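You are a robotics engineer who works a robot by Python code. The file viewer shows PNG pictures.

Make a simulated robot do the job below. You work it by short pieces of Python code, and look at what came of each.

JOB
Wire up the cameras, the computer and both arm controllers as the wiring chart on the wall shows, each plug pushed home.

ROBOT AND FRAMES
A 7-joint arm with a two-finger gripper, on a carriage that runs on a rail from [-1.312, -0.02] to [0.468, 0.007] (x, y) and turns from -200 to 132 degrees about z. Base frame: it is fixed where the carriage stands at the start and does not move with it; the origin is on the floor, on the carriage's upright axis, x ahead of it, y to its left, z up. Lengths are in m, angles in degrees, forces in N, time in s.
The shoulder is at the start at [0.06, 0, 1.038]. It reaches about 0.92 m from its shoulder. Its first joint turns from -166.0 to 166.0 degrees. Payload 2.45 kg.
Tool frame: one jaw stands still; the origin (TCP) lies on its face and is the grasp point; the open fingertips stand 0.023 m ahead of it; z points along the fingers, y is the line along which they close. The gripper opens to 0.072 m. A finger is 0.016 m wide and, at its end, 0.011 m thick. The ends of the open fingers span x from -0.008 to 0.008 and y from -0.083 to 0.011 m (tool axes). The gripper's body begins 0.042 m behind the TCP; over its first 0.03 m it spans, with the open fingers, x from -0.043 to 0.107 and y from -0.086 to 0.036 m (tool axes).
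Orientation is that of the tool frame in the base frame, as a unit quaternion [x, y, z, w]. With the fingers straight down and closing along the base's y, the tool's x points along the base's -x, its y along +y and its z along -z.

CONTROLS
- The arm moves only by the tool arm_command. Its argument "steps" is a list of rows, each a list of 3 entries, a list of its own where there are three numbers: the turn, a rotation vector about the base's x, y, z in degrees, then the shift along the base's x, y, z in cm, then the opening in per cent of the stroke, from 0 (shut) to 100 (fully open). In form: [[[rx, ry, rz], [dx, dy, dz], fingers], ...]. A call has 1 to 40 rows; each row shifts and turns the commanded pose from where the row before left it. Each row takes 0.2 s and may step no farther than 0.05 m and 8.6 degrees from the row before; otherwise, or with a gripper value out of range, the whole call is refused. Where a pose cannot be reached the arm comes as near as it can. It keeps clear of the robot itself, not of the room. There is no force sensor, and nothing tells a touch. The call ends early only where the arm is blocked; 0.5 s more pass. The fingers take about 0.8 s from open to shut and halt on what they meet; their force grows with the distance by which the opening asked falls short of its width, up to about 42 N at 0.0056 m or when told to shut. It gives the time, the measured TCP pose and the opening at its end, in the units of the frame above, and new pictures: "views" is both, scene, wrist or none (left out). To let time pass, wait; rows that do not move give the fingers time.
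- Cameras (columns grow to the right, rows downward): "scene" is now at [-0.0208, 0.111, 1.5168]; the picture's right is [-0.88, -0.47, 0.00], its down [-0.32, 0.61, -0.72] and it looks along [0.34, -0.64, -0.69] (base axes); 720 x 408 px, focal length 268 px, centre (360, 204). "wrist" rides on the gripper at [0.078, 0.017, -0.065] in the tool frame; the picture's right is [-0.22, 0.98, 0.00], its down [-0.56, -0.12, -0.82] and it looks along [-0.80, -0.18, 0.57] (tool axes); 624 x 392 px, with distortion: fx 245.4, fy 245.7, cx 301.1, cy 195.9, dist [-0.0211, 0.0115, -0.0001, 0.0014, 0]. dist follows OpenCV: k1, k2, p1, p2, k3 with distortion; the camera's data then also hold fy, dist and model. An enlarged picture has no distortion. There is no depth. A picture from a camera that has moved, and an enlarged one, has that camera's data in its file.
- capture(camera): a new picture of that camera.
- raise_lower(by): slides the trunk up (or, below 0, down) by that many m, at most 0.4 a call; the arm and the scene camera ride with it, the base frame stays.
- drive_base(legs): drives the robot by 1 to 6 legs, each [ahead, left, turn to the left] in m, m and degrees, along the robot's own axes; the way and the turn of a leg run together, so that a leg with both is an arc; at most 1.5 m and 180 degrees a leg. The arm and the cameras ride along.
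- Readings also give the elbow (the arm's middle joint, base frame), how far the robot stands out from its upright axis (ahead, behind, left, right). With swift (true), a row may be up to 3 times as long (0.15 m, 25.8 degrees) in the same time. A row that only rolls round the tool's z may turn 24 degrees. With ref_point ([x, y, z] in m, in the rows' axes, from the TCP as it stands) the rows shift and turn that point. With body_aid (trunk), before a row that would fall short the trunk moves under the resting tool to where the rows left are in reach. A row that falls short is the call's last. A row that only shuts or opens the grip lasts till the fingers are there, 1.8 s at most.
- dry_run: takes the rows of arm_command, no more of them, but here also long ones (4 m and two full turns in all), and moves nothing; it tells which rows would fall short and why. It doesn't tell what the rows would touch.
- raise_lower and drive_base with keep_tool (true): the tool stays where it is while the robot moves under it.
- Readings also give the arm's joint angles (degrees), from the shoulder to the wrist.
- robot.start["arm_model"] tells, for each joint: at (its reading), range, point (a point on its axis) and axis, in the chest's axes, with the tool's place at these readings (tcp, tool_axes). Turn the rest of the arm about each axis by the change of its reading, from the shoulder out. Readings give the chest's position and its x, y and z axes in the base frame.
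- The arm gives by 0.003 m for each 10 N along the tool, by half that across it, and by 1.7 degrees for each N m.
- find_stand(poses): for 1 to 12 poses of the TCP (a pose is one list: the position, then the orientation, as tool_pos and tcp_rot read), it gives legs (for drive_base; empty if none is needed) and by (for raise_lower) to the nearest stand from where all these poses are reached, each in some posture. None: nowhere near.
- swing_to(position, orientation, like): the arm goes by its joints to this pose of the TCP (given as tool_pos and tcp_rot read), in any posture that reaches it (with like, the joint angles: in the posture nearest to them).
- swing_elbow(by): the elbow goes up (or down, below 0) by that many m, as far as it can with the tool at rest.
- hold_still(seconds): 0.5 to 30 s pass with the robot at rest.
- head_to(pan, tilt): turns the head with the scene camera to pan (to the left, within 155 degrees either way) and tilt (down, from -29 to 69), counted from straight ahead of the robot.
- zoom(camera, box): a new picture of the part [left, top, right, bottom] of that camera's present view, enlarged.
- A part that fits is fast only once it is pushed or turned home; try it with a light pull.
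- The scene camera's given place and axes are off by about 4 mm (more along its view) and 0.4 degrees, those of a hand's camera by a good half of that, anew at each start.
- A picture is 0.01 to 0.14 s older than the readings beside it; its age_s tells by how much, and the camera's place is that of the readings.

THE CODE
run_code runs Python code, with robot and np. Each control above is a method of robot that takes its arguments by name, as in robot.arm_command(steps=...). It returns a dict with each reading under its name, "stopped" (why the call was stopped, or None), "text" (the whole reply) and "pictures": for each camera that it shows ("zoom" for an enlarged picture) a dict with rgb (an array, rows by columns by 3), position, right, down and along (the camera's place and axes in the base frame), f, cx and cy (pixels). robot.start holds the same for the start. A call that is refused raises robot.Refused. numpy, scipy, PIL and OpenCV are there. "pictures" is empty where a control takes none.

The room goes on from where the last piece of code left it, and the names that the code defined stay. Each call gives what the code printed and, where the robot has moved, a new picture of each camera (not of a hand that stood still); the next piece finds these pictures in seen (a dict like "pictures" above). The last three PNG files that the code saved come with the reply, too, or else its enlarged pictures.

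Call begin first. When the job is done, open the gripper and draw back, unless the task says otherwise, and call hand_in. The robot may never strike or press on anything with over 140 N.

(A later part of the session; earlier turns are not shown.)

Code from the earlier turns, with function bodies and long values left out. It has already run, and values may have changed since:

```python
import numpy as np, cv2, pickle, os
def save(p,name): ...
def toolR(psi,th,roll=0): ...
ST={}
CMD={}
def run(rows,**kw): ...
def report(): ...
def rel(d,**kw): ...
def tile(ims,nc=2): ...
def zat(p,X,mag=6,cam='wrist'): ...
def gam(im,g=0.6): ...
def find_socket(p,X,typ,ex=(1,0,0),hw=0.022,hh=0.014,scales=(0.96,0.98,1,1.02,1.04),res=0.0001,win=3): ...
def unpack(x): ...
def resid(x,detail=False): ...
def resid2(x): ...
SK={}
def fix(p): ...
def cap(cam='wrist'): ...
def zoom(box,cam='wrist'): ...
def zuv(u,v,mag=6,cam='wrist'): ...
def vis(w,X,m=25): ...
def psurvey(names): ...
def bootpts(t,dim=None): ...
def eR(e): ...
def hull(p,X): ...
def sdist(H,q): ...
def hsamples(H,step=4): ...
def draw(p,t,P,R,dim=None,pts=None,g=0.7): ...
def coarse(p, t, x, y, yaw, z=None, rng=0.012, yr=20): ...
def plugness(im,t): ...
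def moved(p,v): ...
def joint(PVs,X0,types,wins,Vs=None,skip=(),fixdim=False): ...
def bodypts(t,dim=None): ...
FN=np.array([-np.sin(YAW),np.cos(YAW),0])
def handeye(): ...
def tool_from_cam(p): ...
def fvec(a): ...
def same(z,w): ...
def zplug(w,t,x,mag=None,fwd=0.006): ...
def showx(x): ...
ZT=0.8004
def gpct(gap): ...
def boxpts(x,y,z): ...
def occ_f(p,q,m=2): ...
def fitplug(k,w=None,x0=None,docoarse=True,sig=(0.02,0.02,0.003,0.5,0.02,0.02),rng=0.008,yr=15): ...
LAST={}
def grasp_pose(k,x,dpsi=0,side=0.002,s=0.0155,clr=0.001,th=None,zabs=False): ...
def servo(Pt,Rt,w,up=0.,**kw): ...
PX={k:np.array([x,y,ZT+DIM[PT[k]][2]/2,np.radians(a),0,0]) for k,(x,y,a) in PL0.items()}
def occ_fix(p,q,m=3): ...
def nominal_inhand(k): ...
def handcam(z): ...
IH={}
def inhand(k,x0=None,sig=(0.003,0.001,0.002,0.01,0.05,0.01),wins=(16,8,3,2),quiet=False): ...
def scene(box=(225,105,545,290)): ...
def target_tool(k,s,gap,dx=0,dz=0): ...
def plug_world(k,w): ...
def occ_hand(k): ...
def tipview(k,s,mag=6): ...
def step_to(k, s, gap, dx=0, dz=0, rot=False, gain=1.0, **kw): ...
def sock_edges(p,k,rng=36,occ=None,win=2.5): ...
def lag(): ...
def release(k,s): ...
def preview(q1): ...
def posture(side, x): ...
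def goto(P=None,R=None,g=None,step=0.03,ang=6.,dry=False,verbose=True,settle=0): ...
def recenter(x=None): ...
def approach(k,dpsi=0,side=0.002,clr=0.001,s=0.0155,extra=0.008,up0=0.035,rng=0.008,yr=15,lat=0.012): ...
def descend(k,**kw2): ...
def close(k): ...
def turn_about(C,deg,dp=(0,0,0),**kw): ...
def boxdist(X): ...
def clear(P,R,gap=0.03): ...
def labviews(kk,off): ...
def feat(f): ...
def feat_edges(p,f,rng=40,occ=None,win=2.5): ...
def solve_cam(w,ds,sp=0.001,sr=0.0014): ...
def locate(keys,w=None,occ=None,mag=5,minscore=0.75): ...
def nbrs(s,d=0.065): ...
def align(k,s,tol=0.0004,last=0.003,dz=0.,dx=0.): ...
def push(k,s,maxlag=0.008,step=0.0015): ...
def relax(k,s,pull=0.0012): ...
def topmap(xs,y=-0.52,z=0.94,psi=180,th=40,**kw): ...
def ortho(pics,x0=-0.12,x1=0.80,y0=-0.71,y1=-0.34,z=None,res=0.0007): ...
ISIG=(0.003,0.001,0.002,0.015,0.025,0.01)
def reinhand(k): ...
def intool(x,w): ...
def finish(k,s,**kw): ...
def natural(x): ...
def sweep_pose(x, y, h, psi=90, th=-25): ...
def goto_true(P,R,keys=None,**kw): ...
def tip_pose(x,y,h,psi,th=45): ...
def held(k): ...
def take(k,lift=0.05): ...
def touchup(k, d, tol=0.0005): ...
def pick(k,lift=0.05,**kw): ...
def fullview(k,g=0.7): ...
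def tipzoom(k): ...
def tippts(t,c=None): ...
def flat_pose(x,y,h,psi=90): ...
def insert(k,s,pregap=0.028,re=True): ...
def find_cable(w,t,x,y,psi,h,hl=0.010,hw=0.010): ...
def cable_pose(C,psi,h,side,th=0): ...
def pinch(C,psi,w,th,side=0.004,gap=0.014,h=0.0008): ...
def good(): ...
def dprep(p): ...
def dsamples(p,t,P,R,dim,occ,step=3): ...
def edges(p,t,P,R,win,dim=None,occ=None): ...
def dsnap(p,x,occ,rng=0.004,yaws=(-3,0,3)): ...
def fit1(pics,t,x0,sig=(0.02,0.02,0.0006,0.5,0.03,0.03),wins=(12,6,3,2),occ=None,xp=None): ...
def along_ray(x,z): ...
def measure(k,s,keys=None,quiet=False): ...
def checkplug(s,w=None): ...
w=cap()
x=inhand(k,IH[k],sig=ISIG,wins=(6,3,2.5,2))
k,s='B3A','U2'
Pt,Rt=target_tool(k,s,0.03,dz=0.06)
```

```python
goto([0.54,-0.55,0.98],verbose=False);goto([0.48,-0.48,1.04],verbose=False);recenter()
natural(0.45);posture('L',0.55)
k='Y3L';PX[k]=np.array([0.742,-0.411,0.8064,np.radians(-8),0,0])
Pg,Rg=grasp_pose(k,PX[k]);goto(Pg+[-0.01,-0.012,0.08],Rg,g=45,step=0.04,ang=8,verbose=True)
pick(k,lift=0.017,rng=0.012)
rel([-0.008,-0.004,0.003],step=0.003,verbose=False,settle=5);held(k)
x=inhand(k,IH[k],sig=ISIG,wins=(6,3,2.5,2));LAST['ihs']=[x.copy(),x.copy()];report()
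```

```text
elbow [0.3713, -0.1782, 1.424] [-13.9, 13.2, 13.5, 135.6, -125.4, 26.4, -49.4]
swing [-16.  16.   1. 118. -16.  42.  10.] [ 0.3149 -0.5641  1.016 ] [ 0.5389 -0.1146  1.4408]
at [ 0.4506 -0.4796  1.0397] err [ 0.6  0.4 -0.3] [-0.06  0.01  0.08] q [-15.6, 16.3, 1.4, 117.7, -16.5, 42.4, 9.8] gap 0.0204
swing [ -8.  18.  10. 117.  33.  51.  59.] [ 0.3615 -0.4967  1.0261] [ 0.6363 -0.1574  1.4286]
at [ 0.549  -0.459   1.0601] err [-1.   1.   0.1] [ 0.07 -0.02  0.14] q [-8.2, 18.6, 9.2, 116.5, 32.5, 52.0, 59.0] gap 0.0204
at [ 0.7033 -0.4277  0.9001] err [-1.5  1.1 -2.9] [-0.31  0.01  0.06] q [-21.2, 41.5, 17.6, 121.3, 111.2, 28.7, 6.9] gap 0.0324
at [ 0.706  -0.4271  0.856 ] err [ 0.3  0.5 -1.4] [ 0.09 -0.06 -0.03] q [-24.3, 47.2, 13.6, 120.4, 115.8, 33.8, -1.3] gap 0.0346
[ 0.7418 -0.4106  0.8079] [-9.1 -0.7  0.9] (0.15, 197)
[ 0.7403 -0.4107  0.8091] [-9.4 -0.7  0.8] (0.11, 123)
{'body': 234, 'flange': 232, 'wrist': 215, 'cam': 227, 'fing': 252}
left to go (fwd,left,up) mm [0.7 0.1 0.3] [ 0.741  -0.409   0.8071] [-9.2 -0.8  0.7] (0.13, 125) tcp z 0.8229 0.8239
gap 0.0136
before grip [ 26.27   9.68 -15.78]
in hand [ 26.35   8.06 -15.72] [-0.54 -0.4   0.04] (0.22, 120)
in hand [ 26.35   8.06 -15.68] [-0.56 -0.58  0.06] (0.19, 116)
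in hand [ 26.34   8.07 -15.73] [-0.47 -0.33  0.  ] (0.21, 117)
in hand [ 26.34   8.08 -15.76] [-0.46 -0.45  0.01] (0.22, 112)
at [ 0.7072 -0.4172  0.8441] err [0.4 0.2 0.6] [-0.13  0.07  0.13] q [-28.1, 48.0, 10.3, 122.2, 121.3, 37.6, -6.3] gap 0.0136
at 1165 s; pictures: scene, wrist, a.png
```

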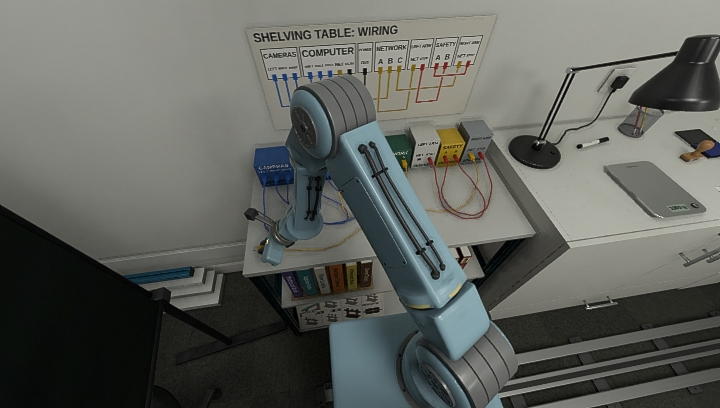

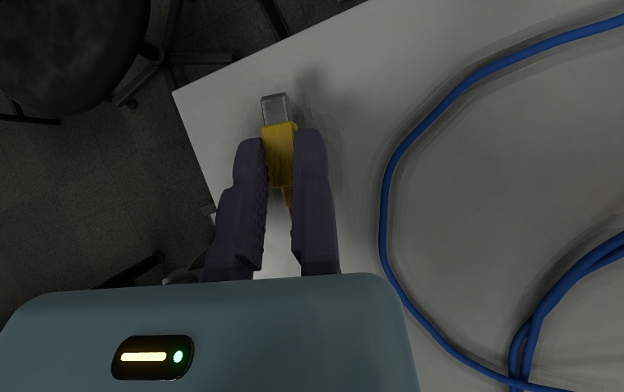

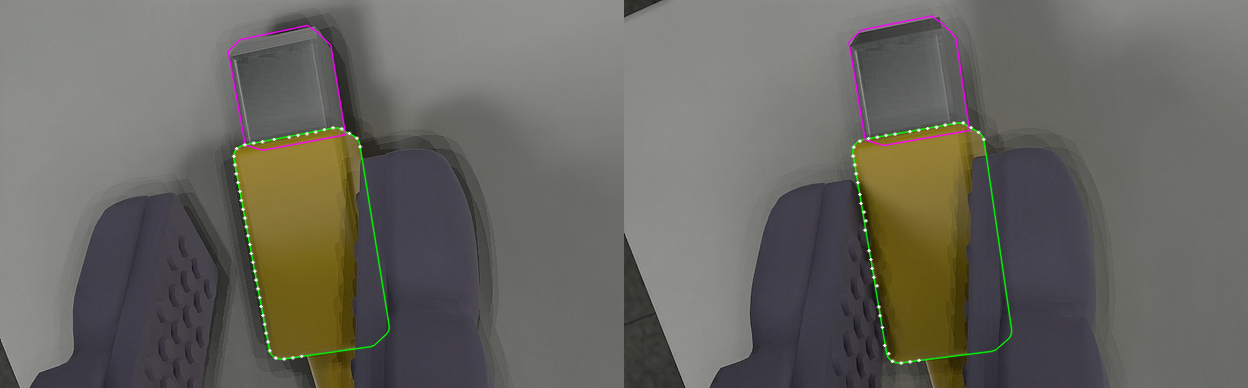

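```python
k,s='Y3L','LN'
print(clear(*target_tool(k,s,-0.013),gap=0.015))
goto([0.65,-0.43,0.92],step=0.012,verbose=False);held(k)
goto([0.47,-0.47,1.05],toolR(-30,45),step=0.015,ang=5,verbose=True);held(k)
goto([0.28,-0.52,1.08],toolR(-65,45),step=0.015,ang=5,verbose=True);held(k)
goto([0.17,-0.58,1.03],toolR(-85,45),step=0.015,ang=5,verbose=True);held(k)
Pt,Rt=target_tool(k,s,0.035,dz=0.06);goto(Pt,Rt,step=0.012,ang=5,settle=2);held(k);print(ST['elbow'])
save(scene(),'b.png')
```

```text
{'body': 38, 'flange': 47, 'wrist': 86, 'cam': 14, 'fing': 4}
at [ 0.4698 -0.4709  1.0503] err [-0.2 -0.9  0.3] [-0.05  0.07 -0.15] q [4.2, 14.2, 9.8, 130.9, 70.9, 39.0, 44.2] gap 0.0136
at [ 0.2794 -0.5212  1.0793] err [-0.6 -1.2 -0.7] [-0.02 -0.08 -0.22] q [14.2, 12.3, -3.2, 126.5, 73.1, 34.1, 58.3] gap 0.0136
at [ 0.1708 -0.5805  1.0279] err [ 0.8 -0.5 -2.1] [ 0.15 -0.07  0.12] q [19.1, 25.1, -5.5, 117.0, 92.0, 25.8, 54.2] gap 0.0136
at [ 0.1765 -0.617   0.9195] err [-0.5 -0.6 -2. ] [-0.02 -0.08 -0.16] q [9.8, 40.5, -13.5, 114.7, 121.3, 32.7, 29.1] gap 0.0136
[0.2747, -0.3412, 1.3208]
at 1181 s; pictures: scene, wrist, b.png
```

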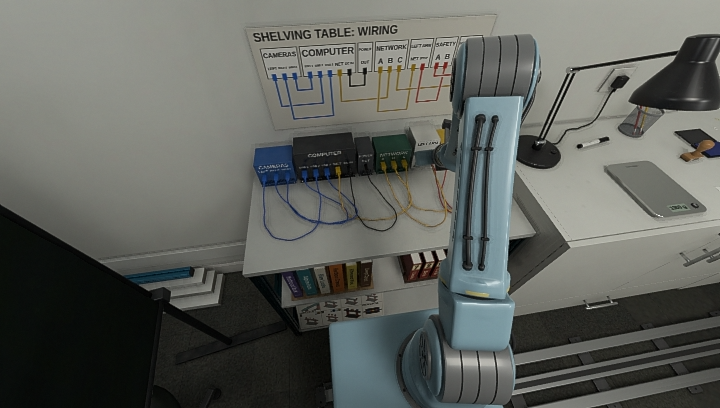

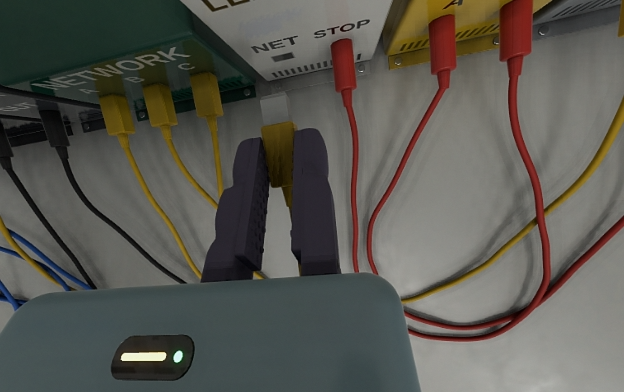

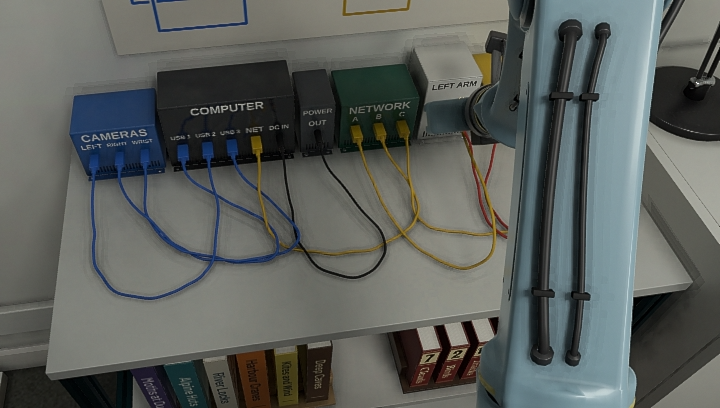

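```python
CAMD[:3]=[-0.0016,0.0008,-0.0013]
print(insert(k,s));print(ST['elbow'])
save(scene(),'b.png')
```

```text
at [ 0.1764 -0.6232  0.863 ] err [-0.7  0.2 -2.5] [-0.06 -0.13 -0.05] q [8.6, 48.3, -14.9, 113.1, 126.9, 38.7, 21.6] gap 0.0136
in hand [ 26.41   8.24 -15.97] [-0.23 -0.74 -0.03] (0.2, 114)
use [ 26.38   8.16 -15.87] [-0.35 -0.6  -0.01]
tip [-4.09 29.83  0.46] ang [ 0.1 -0.1  0.1] lag [-4.2  1.8 -3.5] sLN,lLN,lNC e0.29 sdz0.15 [-1.6  1.4 -1.8]
tip [ 0.04 20.33  0.07] ang [ 0.1 -0.1  0.1] lag [-4.3  2.1 -3.5] sLN,lLN,lNC e0.21 sdz0.14 [-2.1  0.3 -2.1]
tip [-0.38  7.58  0.27] ang [ 0.   0.  -0.4] lag [-4.6  1.7 -3.1] sLN,lLN,lLS,lNC e0.20 sdz0.09 [-1.3  0.3 -1.9]
tip [0.21 3.99 0.24] ang [ 0.   0.  -0.4] lag [-4.4  1.7 -2.9] sLN,lLN,lLS,lNC e0.18 sdz0.09 [-1.2  1.  -2. ]
tip [ 0.77 -0.21 -0.19] ang [ 0.1  0.  -0.4] lag [-3.7  1.2 -3.2] lLN,lLS,lNC e0.17 sdz0.09 [-1.9  1.3 -1.9]
tip [ 0.58 -1.73  0.05] ang [ 0.1 -0.  -0.4] lag [-3.9  1.2 -3. ] lLN,lLS,lNC e0.12 sdz0.10 [-2.4  1.1 -2.6]
tip [ 0.26 -2.87 -0.01] ang [ 0.1 -0.  -0.4] lag [-4.3  1.5 -3.1] lLN,lLS,lNC e0.15 sdz0.10 [-1.1  0.9 -1.5]
tip [ 0.07 -4.07  0.03] ang [ 0.1  0.  -0.4] lag [-4.5  1.8 -2.9] lLN,lLS,lNC e0.17 sdz0.10 [-1.   0.9 -1.1]
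tip [-0.09 -6.97 -0.05] ang [ 0.1  0.1 -0.3] lag [-4.7  2.6 -3. ] lLN,lLS,lNC e0.15 sdz0.10 [-1.1  0.9 -2.5]
tip [-0.16 -8.07 -0.08] ang [ 0.1  0.3 -0.4] lag [-4.6  4.  -2.7] lLN,lLS,lNC e0.15 sdz0.11 [-2.1  1.6 -1. ]
tip [-0.11 -9.04 -0.07] ang [ 0.2  0.2 -0.4] lag [-4.5  5.2 -2.6] lLN,lLS,lNC e0.15 sdz0.11 [-1.6  1.4 -1.3]
tip [ -0.17 -11.86  -0.02] ang [ 0.2  0.1 -0.4] lag [-4.5  4.2 -2.4] lLN,lLS,lNC e0.19 sdz0.11 [-1.5  0.9 -0.6]
tip [ -0.14 -13.35  -0.07] ang [ 0.1  0.2 -0.4] lag [-4.4  4.2 -2.4] lLN,lLS,lNC e0.15 sdz0.12 [-1.8  1.  -1.4]
tip [ -0.15 -13.35  -0.13] ang [ 0.1  0.3 -0.3] lag [-4.4  5.6 -2.4] lLN,lLS,lNC e0.15 sdz0.12 [-1.6  0.4 -1. ]
home
tip [ -0.15 -13.4   -0.11] ang [-0.1  0.2 -0.4] lag [-4.2  0.5 -3. ] lLN,lLS,lNC e0.13 sdz0.12 [-2.1 -0.3 -0.2]
holds a light pull
LN Y3L shoulder x,gap,z [ 0.   -0.32 -0.01] [-0.2 -0.4 -0.2] (0.18, 190) 3
True
[0.2752, -0.3498, 1.3095]
at 1194 s; pictures: scene, wrist, a.png, b.png
```

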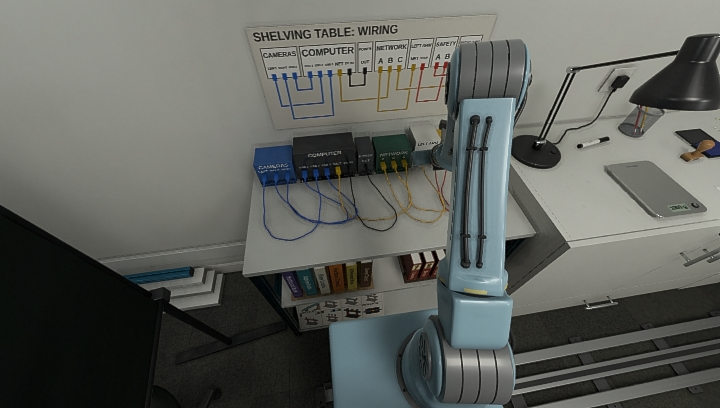

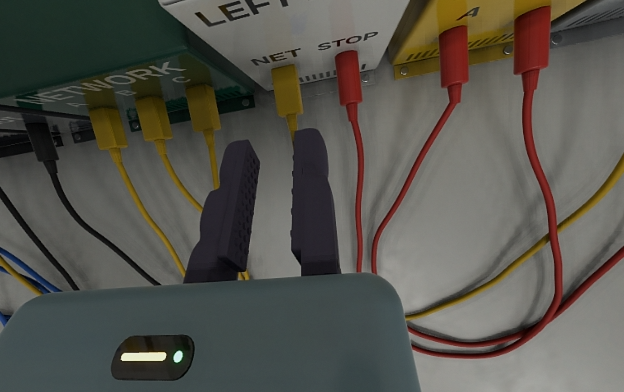

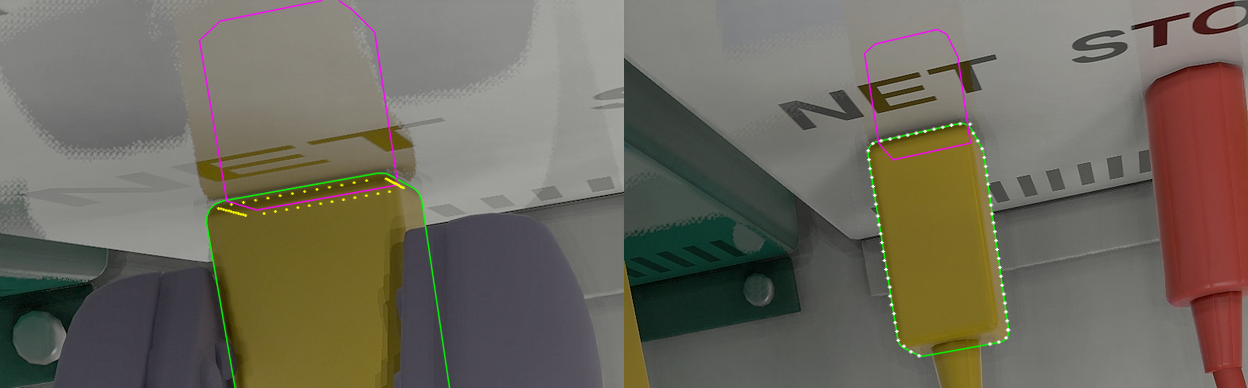

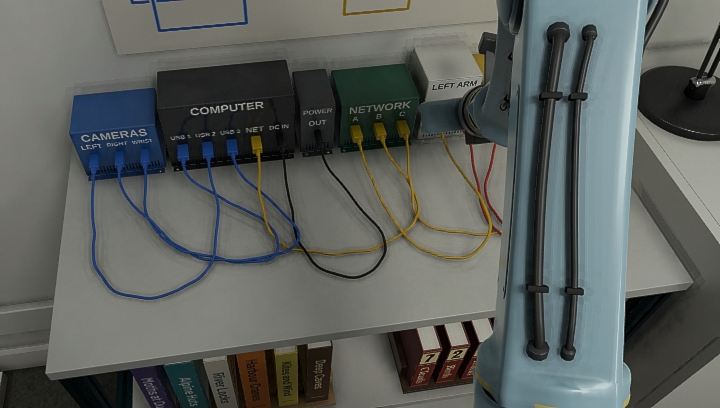

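```python
HOV=CMD['P']-SK['LN'];RH=CMD['R'].copy();print(HOV,clear(CMD['P'],RH,0.02))
HOV=HOV+[0,0.004,0.004]
VIM={}
def verify(ss):
    for s in ss:
        goto(SK[s]+HOV,RH,step=0.025,settle=1,verbose=False);checkplug(s)
        w=LAST['w'];z=zat(w,SK[s]+FN*0.012,6);VIM[s]=gam(z,0.6)[:,162:462].copy();cv2.putText(VIM[s],s,(5,25),0,0.8,(0,255,0),2)
verify(['LS','SA','SB','RN','RS']);print(ST['elbow'],ST['joint angles'])
verify(['LN','NC','NB','NA','PO']);print(ST['elbow'],ST['joint angles'])
save(tile([VIM[s] for s in ['PO','NA','NB','NC','LN','LS','SA','SB','RN','RS']],5),'a.png')
```

```text
[-0.0069  0.0618  0.0652] {'body': 76, 'flange': 98, 'wrist': 138, 'cam': 74, 'fing': 40}
LS R2L shoulder x,gap,z [ 0.18 -0.3  -0.05] [-0.3 -0.1  7.2] (0.2, 189) 3
SA R1R shoulder x,gap,z [ 0.22 -0.35 -0.04] [ 0.3 -0.2 -5. ] (0.6, 202) 3
SB R2R shoulder x,gap,z [ 0.11 -0.26 -0.02] [  0.6   0.  -13.5] (0.77, 136) 3
RN Y2R shoulder x,gap,z [-0.15 -0.39 -0.08] [-0.  -0.3  0. ] (0.2, 188) 3
RS R1L shoulder x,gap,z [ 0.05 -0.31 -0.05] [ 0.  -0.1 -8.4] (0.21, 199) 3
[0.1342, -0.3349, 1.2549] [34.3, 52.5, -10.3, 85.5, 74.7, 39.6, 58.8]
LN Y3L shoulder x,gap,z [ 0.   -0.35 -0.04] [-0.2 -0.5 -0.2] (0.19, 189) 3
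NC Y2L shoulder x,gap,z [ 0.09 -0.33 -0.  ] [-0.3 -0.1 -0.3] (0.16, 188) 3
NB Y1R shoulder x,gap,z [ 0.28 -0.36 -0.03] [ 0.  -0.4 -0.2] (0.16, 190) 3
NA Y3R shoulder x,gap,z [ 0.22 -0.34  0.02] [ 0.1 -0.4 -0.3] (0.21, 188) 3
PO KR shoulder x,gap,z [ 0.   -0.36  0.02] [ 0.1 -0.1 -0.4] (0.26, 177) 3
[0.443, -0.3324, 1.3142] [-25.6, 42.3, -27.0, 118.7, 148.5, 28.4, 29.9]
at 1207 s; pictures: scene, wrist, a.png
```

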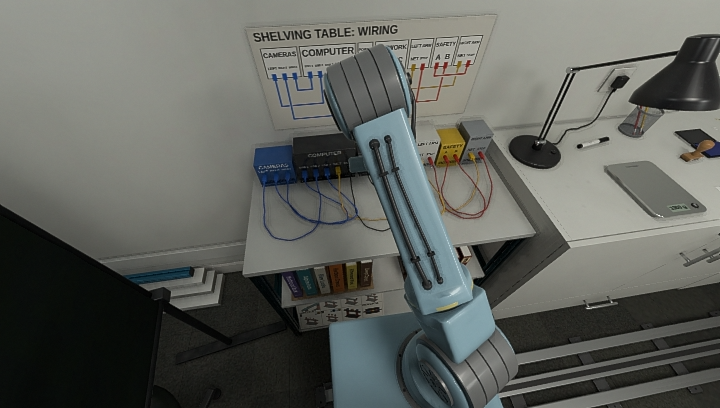

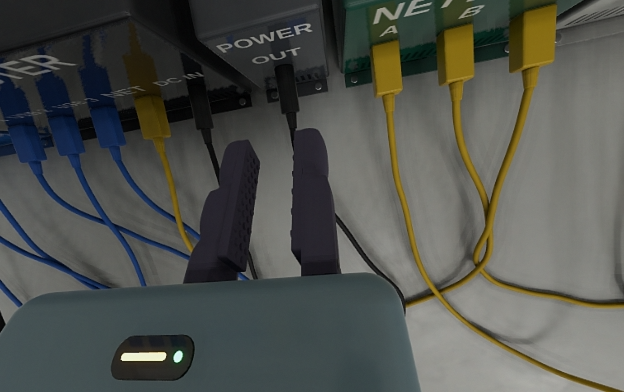

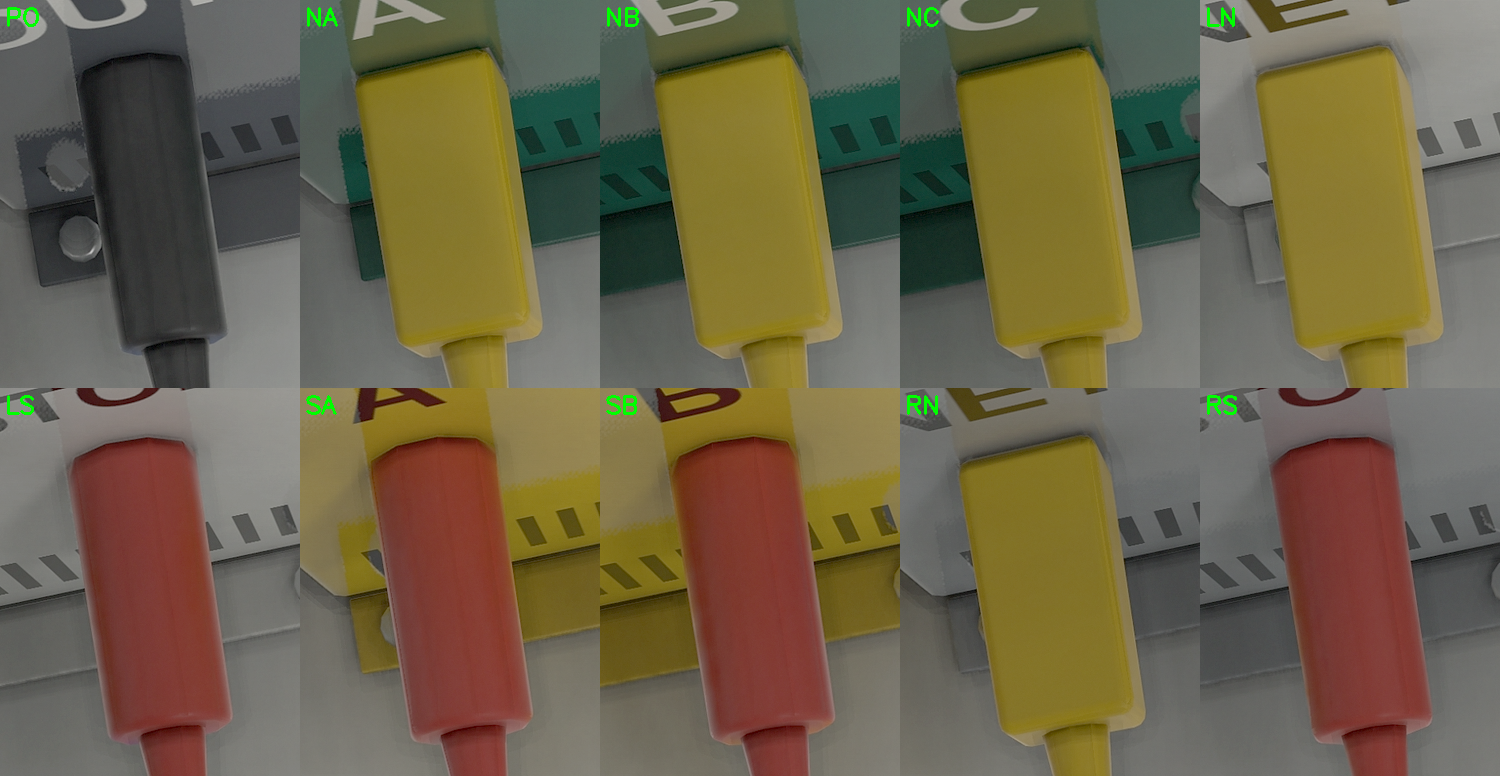

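```python
for s in ['DC','CN','U3','U2','U1','CW','CR','CL']:
    verify([s]);
    if ST['elbow'][0]>0.72: print('elbow',ST['elbow']);recenter()
print(ST['elbow'],ST['joint angles'])
save(tile([VIM[s] for s in ['CL','CR','CW','U1','U2','U3','CN','DC']],4),'a.png')
```

```text
DC KL shoulder x,gap,z [ 0.02 -0.5   0.  ] [ 0.1 -0.4  0.2] (0.19, 181) 3
CN Y1L shoulder x,gap,z [-0.12 -0.4  -0.09] [-0.1 -0.7 -0.1] (0.21, 190) 3
U3 B2A shoulder x,gap,z [ 0.32 -0.33 -0.08] [ 0.1 -0.9 -0.1] (0.28, 206) 3
U2 B3A shoulder x,gap,z [ 0.1  -0.32 -0.06] [-0.  -0.6 -0.1] (0.27, 208) 3
U1 B1A shoulder x,gap,z [ 0.3  -0.31 -0.02] [ 0.2 -0.4 -0.2] (0.3, 207) 3
CW B1C shoulder x,gap,z [ 0.12 -0.18  0.  ] [ 0.2 -0.5 -0.1] (0.27, 196) 3
CR B2C shoulder x,gap,z [ 0.19 -0.31  0.01] [ 0.2 -0.4 -0. ] (0.19, 165) 3
CL B3C shoulder x,gap,z [ 0.24 -0.28  0.08] [ 0.2 -0.2 -0.1] (0.19, 204) 3
[0.6218, -0.2529, 1.2455] [-59.1, 54.8, -28.6, 87.8, 141.1, -13.8, 90.0]
at 1214 s; pictures: scene, wrist, a.png
```

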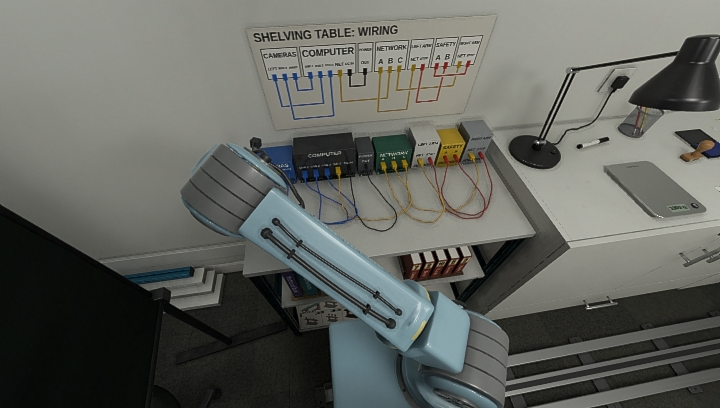

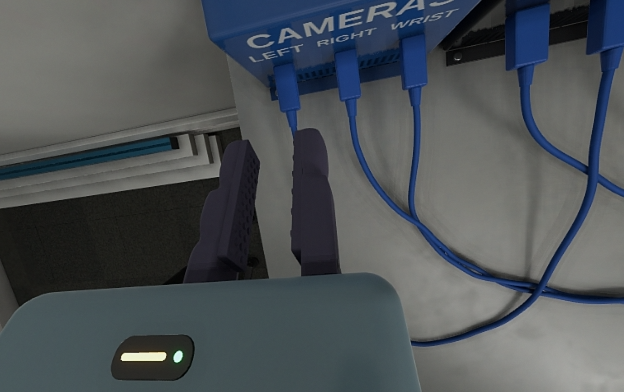

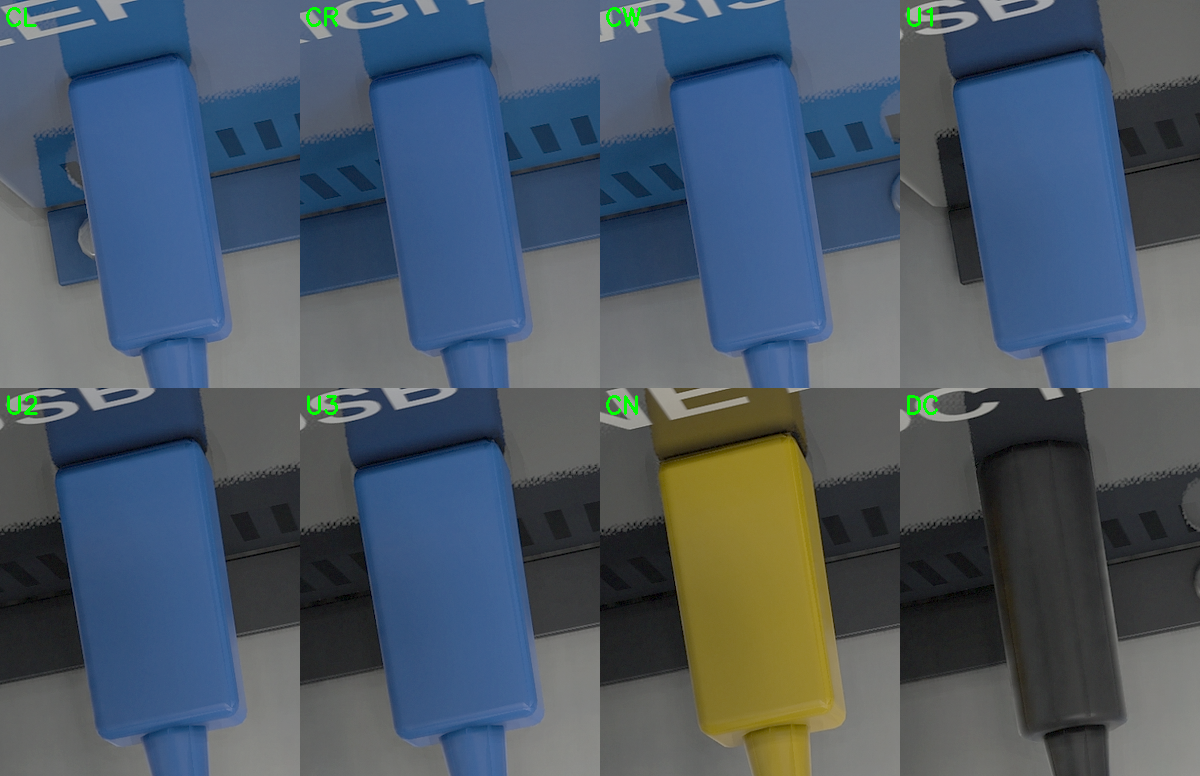

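```python
save(zoom((240,8,505,135),'scene'),'a.png')
goto([0.66,-0.55,0.98],toolR(-80,40),verbose=False)
goto([0.56,-0.50,0.99],toolR(-60,35),verbose=False);recenter()
goto([0.545,-0.545,0.93],toolR(0,40),g=40,settle=1,verbose=False,ang=7)
ps=[]
for P in ([0.61,-0.475,0.92],[0.53,-0.455,0.92],[0.53,-0.55,0.92]):
    goto(P,settle=1,verbose=False);ps.append(cap())
save(tile([gam(p,0.7) for p in ps]),'b.png')
goto([0.45,-0.42,1.10],toolR(0,30),g=100,settle=3)
save(scene(),'c.png');print(ST['elbow'],ST['finger_gap'])
```

```text
elbow [0.4656, -0.2091, 1.3926] [-44.5, 24.6, -22.2, 125.9, 107.9, 13.5, 65.2]
at [ 0.4482 -0.4201  1.0984] err [-1.8 -0.1 -1.6] [ 0.14  0.2  -0.08] q [-21.6, 8.4, -19.3, 121.9, 22.3, 66.0, 49.6] gap 0.0721
[0.3548, -0.1472, 1.4357] 0.0721
at 1226 s; pictures: scene, wrist, a.png, b.png, c.png
```

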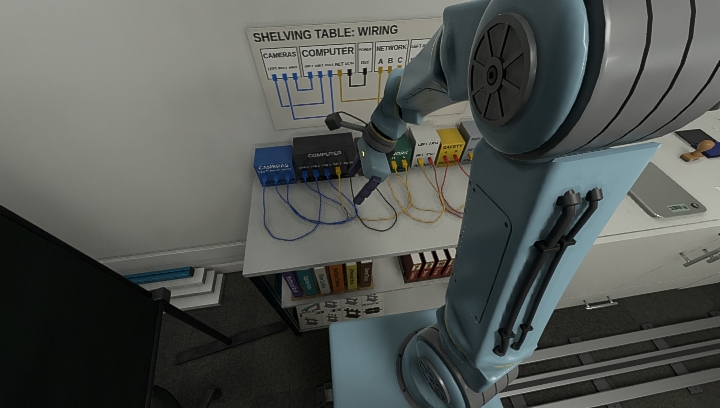

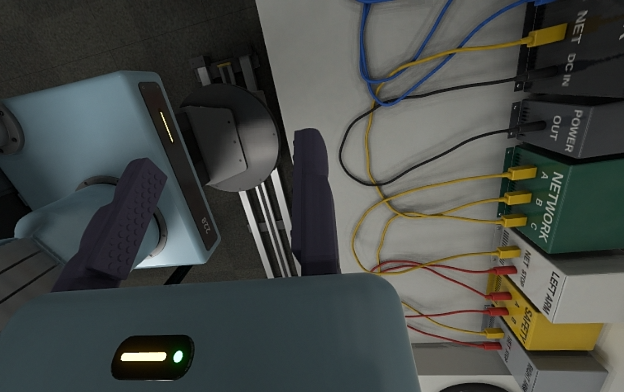

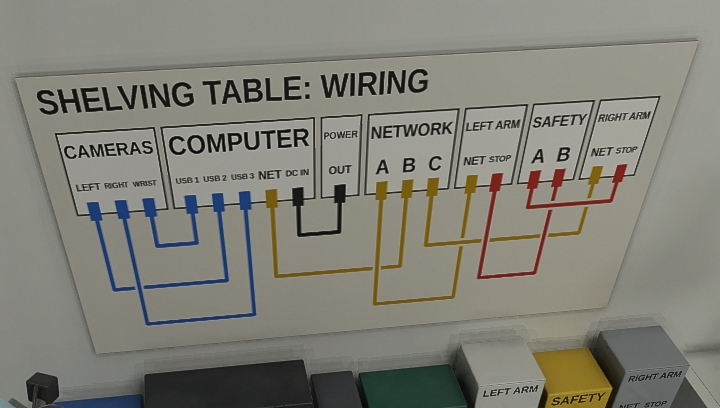

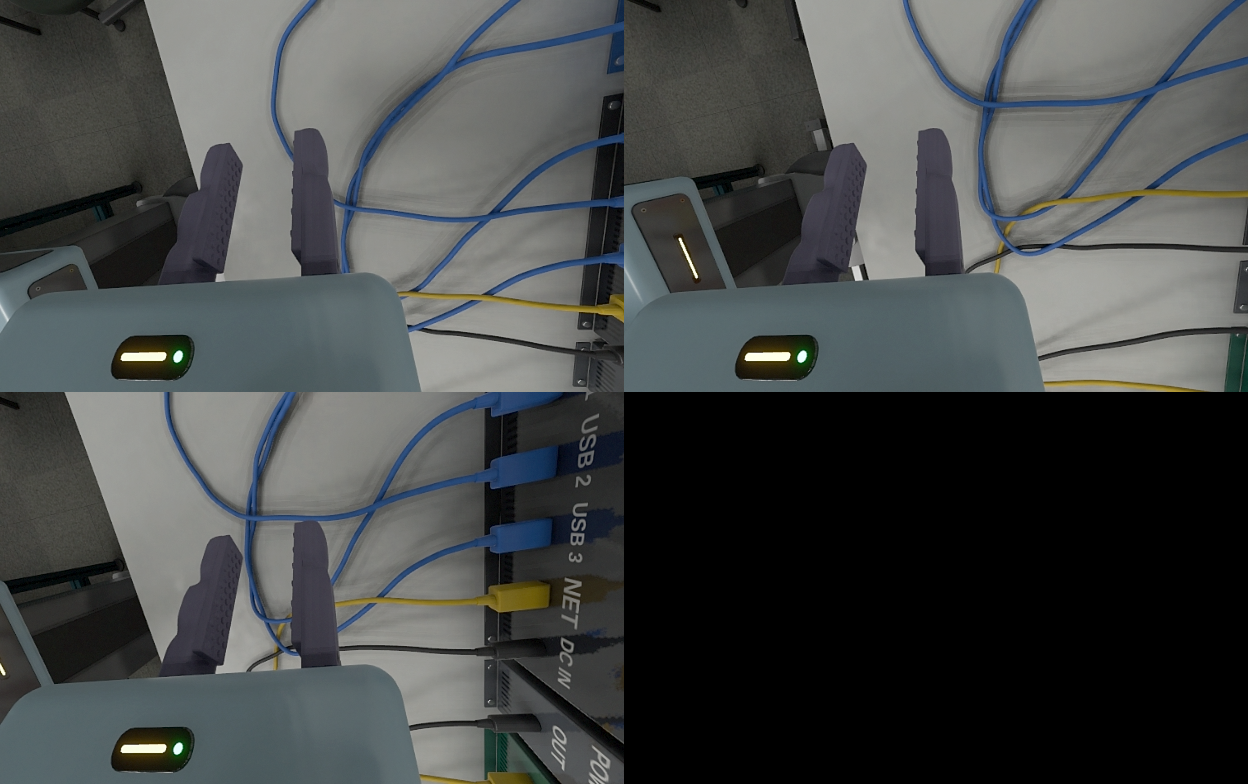

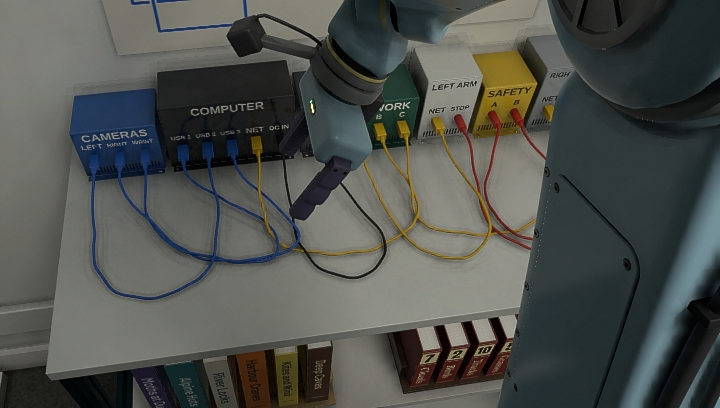

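```python
goto([0.585,-0.465,0.905],toolR(0,45),g=40,settle=1,verbose=False,ang=7)
def strip(pts,mag=3.2):
    w=cap();return [gam(zat(w,np.array([x,y,ZT+0.008]),mag),0.6) for x,y in pts]
ims=strip([(0.64,-0.555),(0.60,-0.515)])
goto([0.50,-0.45,0.905],settle=1,verbose=False)
ims+=strip([(0.555,-0.495),(0.495,-0.495)])
save(tile(ims),'a.png')
goto([0.40,-0.43,1.10],toolR(0,30),g=100,settle=3)
```

```text
at [ 0.3968 -0.4291  1.098 ] err [-3.2  0.9 -2. ] [-0.03  0.2   0.11] q [-14.2, 9.5, -20.2, 120.4, 18.9, 71.1, 41.8] gap 0.0715
at 1231 s; pictures: scene, wrist, a.png
```

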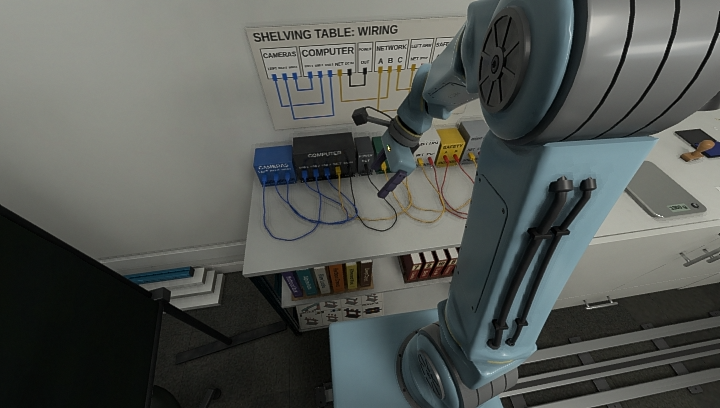

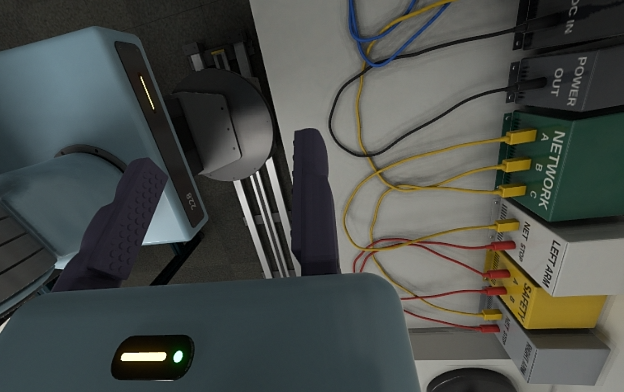

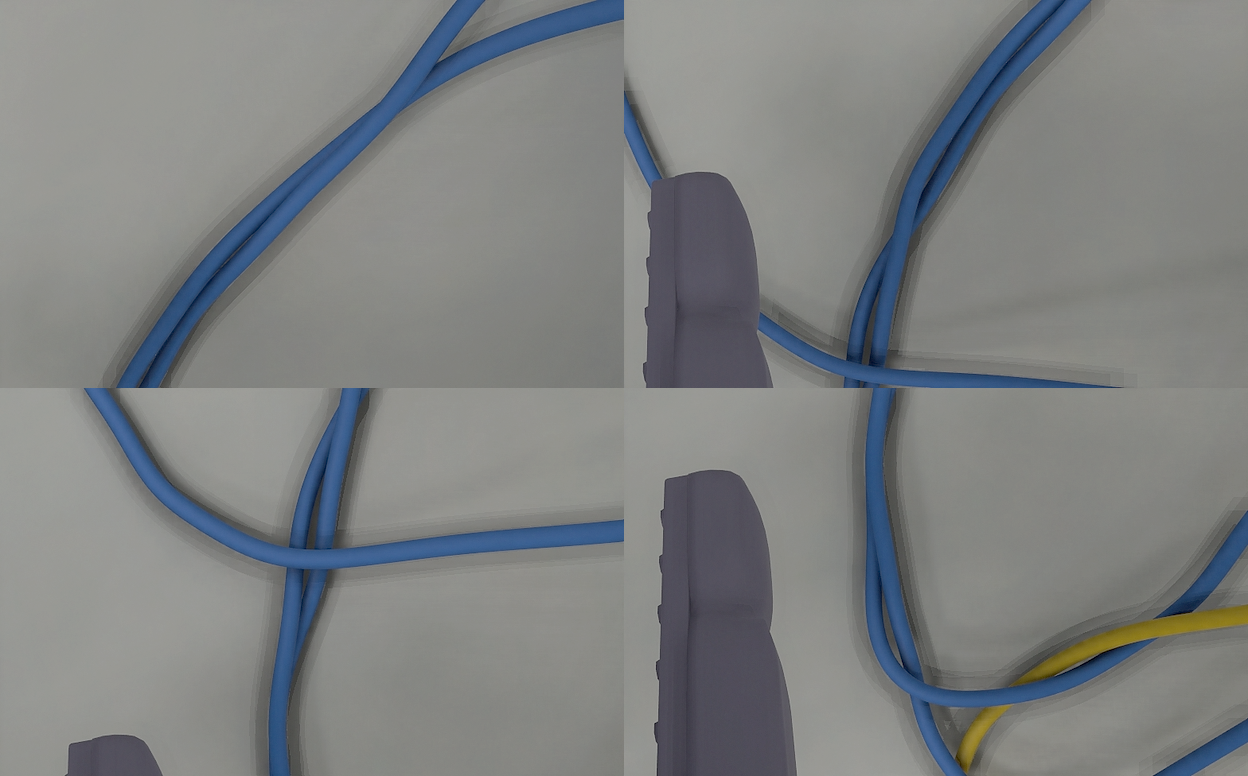

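Request:
hand_in()

```text
Handed in.
```

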